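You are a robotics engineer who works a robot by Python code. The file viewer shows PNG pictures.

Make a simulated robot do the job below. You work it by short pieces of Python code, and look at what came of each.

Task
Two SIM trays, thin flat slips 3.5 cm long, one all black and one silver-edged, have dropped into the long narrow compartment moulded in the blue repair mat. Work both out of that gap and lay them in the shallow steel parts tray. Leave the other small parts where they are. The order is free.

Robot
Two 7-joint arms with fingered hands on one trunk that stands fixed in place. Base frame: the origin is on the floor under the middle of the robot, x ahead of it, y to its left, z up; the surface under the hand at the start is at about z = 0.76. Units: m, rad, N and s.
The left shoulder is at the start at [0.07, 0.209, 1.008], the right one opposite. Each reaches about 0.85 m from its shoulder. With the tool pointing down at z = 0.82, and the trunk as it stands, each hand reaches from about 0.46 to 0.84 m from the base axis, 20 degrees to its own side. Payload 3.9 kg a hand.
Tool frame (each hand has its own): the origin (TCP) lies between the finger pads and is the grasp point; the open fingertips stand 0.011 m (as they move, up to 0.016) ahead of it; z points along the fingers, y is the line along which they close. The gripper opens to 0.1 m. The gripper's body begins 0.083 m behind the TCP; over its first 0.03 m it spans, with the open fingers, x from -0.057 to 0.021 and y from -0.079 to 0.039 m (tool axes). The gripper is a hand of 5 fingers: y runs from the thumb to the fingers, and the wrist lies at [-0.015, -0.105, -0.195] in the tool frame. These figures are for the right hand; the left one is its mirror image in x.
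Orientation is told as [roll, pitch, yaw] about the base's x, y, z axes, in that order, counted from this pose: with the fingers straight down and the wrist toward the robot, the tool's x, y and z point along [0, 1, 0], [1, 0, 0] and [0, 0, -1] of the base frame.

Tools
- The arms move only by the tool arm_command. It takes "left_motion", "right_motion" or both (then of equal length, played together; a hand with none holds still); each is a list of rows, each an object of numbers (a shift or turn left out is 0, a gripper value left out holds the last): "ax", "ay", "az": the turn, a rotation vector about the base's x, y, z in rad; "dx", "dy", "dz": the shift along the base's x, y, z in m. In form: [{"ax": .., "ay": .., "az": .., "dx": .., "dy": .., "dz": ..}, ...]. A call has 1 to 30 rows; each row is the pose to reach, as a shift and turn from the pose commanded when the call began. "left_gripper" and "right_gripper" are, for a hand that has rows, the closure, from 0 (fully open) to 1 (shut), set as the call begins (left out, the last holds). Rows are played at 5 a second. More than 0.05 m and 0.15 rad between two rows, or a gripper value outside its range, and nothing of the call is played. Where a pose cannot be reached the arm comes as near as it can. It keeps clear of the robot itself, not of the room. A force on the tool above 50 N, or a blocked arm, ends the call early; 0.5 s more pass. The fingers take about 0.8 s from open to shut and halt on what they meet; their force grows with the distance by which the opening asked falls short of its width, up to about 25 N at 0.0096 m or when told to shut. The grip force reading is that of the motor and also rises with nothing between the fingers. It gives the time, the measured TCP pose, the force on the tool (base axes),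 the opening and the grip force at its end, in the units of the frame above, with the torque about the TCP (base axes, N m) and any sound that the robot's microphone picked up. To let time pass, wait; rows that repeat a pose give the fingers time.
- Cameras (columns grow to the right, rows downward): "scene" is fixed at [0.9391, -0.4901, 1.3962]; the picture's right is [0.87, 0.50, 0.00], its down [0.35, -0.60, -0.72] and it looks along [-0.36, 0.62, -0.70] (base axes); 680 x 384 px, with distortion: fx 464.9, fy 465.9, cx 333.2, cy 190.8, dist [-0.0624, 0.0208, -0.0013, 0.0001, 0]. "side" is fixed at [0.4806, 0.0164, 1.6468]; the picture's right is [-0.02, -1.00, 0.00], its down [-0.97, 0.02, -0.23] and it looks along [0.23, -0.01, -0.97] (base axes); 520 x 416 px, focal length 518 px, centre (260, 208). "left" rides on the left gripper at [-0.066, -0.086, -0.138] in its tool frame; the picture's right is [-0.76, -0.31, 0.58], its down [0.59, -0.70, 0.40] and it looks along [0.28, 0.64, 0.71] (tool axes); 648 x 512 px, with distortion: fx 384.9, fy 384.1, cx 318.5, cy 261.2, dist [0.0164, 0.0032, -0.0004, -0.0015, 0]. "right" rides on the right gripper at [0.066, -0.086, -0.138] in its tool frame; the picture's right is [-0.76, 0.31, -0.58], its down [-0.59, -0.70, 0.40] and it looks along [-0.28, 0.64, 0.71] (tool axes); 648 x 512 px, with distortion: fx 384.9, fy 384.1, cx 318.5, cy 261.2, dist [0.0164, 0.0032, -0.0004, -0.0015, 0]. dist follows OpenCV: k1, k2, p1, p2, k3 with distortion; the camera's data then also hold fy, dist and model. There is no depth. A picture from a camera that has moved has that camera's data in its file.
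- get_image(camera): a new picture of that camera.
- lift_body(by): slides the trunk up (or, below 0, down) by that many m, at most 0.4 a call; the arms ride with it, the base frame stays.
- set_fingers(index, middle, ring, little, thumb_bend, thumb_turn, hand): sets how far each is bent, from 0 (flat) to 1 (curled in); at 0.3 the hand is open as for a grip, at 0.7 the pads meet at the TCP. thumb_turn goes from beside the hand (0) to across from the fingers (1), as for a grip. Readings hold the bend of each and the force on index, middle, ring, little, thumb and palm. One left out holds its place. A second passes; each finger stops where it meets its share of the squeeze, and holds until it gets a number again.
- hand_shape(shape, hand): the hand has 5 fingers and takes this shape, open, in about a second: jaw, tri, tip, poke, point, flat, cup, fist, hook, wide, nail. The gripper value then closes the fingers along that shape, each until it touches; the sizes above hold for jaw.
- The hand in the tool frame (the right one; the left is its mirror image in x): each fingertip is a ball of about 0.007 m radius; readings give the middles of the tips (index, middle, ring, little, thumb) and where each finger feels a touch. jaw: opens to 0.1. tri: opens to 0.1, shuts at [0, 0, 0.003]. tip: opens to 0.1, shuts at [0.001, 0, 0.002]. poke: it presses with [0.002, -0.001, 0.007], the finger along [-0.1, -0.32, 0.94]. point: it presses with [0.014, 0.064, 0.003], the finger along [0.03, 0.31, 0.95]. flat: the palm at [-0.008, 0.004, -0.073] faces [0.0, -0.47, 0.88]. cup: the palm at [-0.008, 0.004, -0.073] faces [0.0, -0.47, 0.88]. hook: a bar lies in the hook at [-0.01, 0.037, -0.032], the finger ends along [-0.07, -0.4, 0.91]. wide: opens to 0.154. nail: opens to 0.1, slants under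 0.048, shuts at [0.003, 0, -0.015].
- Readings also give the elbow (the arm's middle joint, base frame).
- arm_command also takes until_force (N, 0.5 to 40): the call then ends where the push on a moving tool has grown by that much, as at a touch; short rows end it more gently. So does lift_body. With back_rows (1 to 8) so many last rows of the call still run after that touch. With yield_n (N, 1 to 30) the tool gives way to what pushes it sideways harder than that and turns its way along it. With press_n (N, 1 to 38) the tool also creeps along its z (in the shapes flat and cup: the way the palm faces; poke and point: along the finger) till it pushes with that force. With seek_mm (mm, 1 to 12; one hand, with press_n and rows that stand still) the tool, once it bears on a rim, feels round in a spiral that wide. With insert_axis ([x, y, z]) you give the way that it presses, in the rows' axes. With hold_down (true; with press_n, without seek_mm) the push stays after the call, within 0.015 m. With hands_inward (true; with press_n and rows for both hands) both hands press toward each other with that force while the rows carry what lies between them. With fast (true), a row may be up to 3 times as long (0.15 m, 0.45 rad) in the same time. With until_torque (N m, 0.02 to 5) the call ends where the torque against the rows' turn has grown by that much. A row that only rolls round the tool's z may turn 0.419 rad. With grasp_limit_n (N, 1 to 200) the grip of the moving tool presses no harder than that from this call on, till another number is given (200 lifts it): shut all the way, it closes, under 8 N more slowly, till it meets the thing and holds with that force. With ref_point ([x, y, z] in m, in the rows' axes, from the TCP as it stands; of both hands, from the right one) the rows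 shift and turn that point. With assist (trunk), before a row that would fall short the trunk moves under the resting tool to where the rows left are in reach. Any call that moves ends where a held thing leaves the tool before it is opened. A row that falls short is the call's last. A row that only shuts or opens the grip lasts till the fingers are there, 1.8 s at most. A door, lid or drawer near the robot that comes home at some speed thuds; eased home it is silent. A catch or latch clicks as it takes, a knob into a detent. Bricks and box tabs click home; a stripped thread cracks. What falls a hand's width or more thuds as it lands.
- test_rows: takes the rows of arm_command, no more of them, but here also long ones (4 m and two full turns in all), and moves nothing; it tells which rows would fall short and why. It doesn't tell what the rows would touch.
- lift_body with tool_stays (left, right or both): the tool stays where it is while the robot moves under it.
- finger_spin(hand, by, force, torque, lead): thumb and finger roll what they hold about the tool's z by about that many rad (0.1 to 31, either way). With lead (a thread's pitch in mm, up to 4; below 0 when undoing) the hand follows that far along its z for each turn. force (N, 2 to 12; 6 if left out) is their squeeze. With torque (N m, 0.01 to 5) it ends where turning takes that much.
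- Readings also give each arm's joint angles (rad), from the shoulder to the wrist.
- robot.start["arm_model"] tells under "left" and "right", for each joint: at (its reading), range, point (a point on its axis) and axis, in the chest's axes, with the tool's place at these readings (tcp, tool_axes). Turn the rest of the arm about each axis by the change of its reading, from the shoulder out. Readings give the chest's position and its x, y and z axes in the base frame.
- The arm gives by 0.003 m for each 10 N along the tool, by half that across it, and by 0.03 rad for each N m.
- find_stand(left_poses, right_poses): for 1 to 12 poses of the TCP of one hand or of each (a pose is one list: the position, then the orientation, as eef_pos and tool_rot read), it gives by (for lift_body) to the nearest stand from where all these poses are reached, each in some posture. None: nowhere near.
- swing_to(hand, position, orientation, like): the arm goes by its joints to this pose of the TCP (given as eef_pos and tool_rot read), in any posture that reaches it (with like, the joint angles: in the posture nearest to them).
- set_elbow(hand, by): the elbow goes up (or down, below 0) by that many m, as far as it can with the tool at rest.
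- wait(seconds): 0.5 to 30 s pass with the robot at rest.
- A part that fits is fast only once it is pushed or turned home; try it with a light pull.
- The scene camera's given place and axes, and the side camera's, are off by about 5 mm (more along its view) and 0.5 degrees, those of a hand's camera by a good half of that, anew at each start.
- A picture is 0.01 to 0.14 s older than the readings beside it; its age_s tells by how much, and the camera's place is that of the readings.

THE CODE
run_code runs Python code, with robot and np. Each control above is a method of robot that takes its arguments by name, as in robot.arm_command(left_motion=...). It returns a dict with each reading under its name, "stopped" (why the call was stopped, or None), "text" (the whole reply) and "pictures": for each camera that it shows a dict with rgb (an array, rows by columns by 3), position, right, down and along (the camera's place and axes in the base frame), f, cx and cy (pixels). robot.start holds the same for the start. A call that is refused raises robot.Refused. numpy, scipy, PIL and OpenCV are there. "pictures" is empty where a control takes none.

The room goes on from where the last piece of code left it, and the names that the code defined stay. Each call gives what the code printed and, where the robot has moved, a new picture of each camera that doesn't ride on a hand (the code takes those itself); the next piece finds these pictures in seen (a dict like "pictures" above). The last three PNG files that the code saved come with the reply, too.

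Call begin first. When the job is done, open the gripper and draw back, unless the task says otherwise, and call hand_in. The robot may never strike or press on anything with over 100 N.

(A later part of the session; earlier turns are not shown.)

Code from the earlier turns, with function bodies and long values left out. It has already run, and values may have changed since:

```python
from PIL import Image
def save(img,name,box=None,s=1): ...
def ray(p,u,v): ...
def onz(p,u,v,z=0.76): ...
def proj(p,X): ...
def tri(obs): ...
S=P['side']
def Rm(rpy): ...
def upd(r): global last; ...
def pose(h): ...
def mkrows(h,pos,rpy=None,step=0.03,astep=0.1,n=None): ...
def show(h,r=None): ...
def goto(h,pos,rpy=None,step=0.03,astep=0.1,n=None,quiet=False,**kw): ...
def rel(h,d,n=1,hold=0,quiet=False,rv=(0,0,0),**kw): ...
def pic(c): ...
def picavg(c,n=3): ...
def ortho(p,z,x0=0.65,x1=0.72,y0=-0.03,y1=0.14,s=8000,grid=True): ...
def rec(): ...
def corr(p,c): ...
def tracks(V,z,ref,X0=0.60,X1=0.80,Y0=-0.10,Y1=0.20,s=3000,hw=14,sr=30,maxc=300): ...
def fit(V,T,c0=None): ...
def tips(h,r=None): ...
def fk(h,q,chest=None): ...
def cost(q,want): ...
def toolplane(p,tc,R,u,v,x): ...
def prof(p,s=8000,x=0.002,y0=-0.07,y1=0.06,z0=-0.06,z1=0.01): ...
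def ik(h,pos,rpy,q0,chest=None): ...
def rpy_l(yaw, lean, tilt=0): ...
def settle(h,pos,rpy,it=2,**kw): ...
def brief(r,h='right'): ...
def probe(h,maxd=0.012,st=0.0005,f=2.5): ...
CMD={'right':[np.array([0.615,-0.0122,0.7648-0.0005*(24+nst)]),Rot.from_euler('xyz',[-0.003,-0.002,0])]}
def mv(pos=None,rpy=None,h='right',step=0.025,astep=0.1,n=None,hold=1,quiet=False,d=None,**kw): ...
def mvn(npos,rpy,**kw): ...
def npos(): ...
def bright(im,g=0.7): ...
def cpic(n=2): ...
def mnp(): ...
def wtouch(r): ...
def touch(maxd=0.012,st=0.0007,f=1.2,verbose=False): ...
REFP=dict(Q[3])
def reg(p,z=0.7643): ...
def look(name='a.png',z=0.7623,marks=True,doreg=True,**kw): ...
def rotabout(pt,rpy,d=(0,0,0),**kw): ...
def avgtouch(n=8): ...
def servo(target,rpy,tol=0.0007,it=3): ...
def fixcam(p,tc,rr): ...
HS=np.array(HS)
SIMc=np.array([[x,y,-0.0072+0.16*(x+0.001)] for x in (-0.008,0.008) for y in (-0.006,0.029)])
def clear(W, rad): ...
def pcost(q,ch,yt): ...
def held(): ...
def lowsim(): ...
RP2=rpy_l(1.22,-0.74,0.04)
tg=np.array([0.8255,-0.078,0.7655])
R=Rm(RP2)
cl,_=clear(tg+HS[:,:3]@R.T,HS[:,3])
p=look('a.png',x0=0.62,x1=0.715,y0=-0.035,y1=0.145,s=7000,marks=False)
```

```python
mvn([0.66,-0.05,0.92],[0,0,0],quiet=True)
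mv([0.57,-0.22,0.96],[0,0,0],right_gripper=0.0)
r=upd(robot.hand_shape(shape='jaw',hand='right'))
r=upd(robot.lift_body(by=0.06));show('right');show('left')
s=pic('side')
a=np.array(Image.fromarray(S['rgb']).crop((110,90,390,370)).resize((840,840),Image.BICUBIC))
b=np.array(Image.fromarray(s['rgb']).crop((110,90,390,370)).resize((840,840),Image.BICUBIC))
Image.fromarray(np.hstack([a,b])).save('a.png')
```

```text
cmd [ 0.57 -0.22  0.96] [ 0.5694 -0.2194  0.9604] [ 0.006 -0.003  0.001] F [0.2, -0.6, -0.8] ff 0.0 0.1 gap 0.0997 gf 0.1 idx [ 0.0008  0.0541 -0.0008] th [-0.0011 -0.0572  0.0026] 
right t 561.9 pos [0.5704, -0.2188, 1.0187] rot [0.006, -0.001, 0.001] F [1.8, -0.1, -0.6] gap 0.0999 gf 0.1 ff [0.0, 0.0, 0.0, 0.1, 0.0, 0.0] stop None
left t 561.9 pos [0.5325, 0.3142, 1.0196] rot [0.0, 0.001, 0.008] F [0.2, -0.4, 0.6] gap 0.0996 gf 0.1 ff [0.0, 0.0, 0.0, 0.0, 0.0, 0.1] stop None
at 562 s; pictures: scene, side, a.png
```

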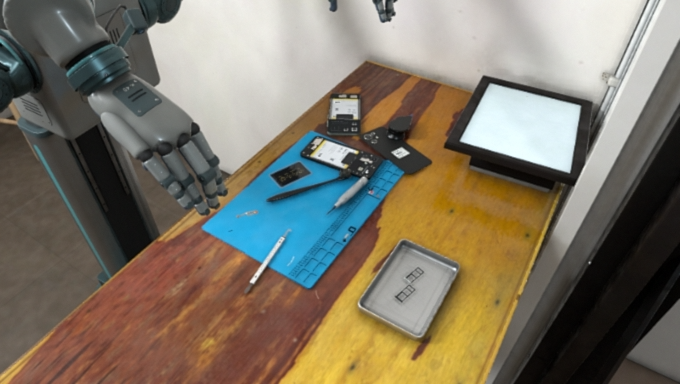

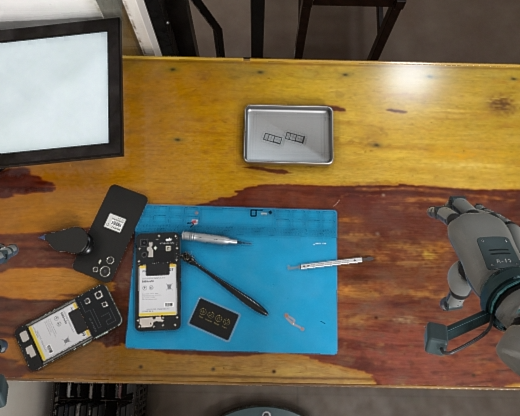

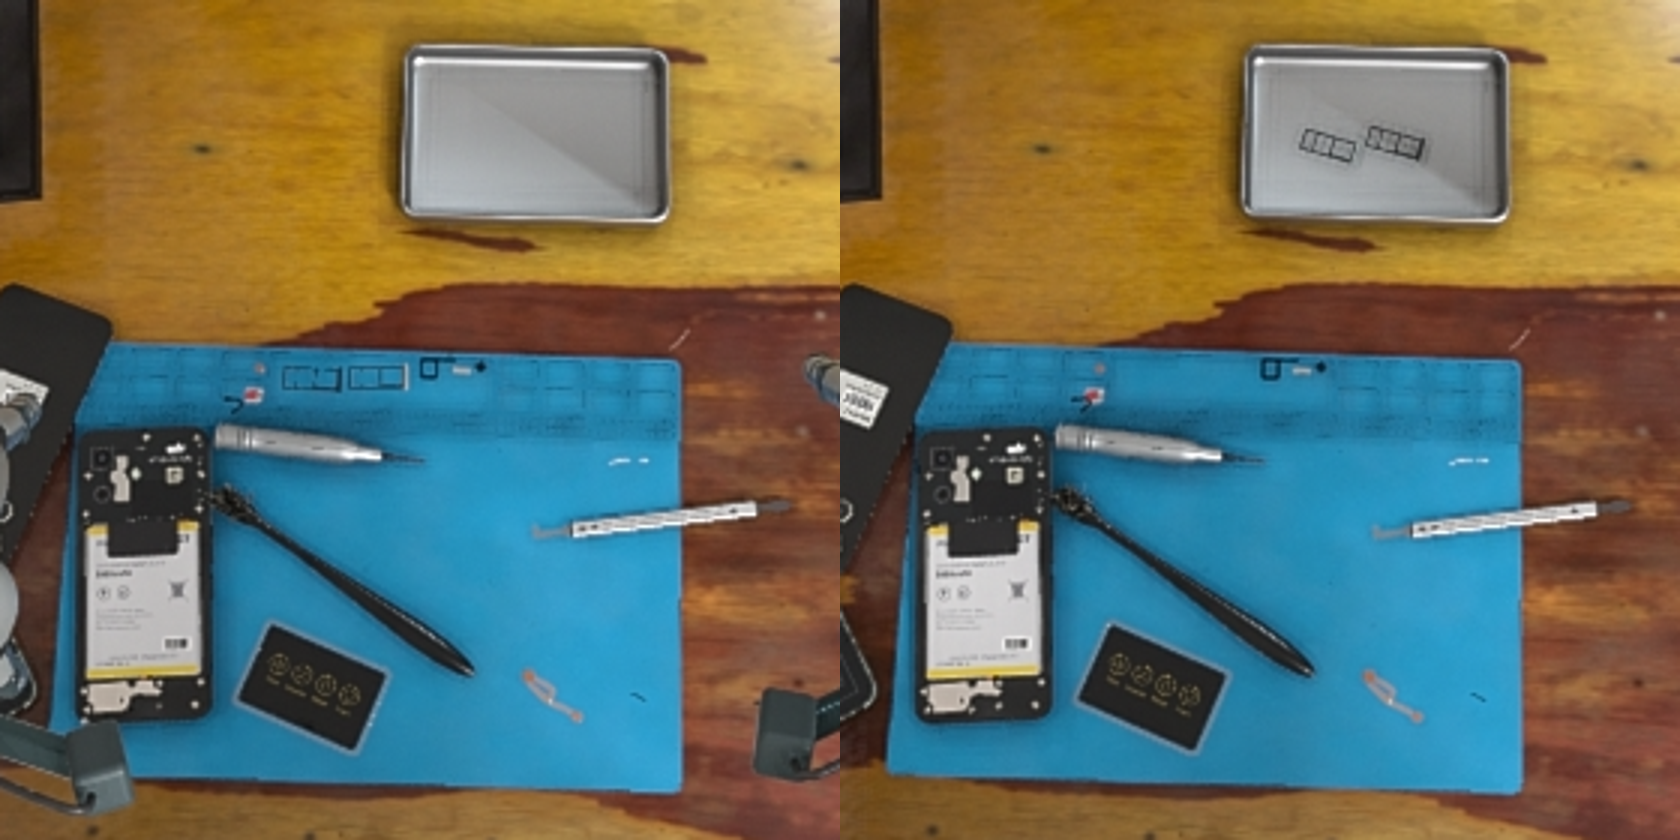

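Request:
hand_in()

```text
Handed in.
```

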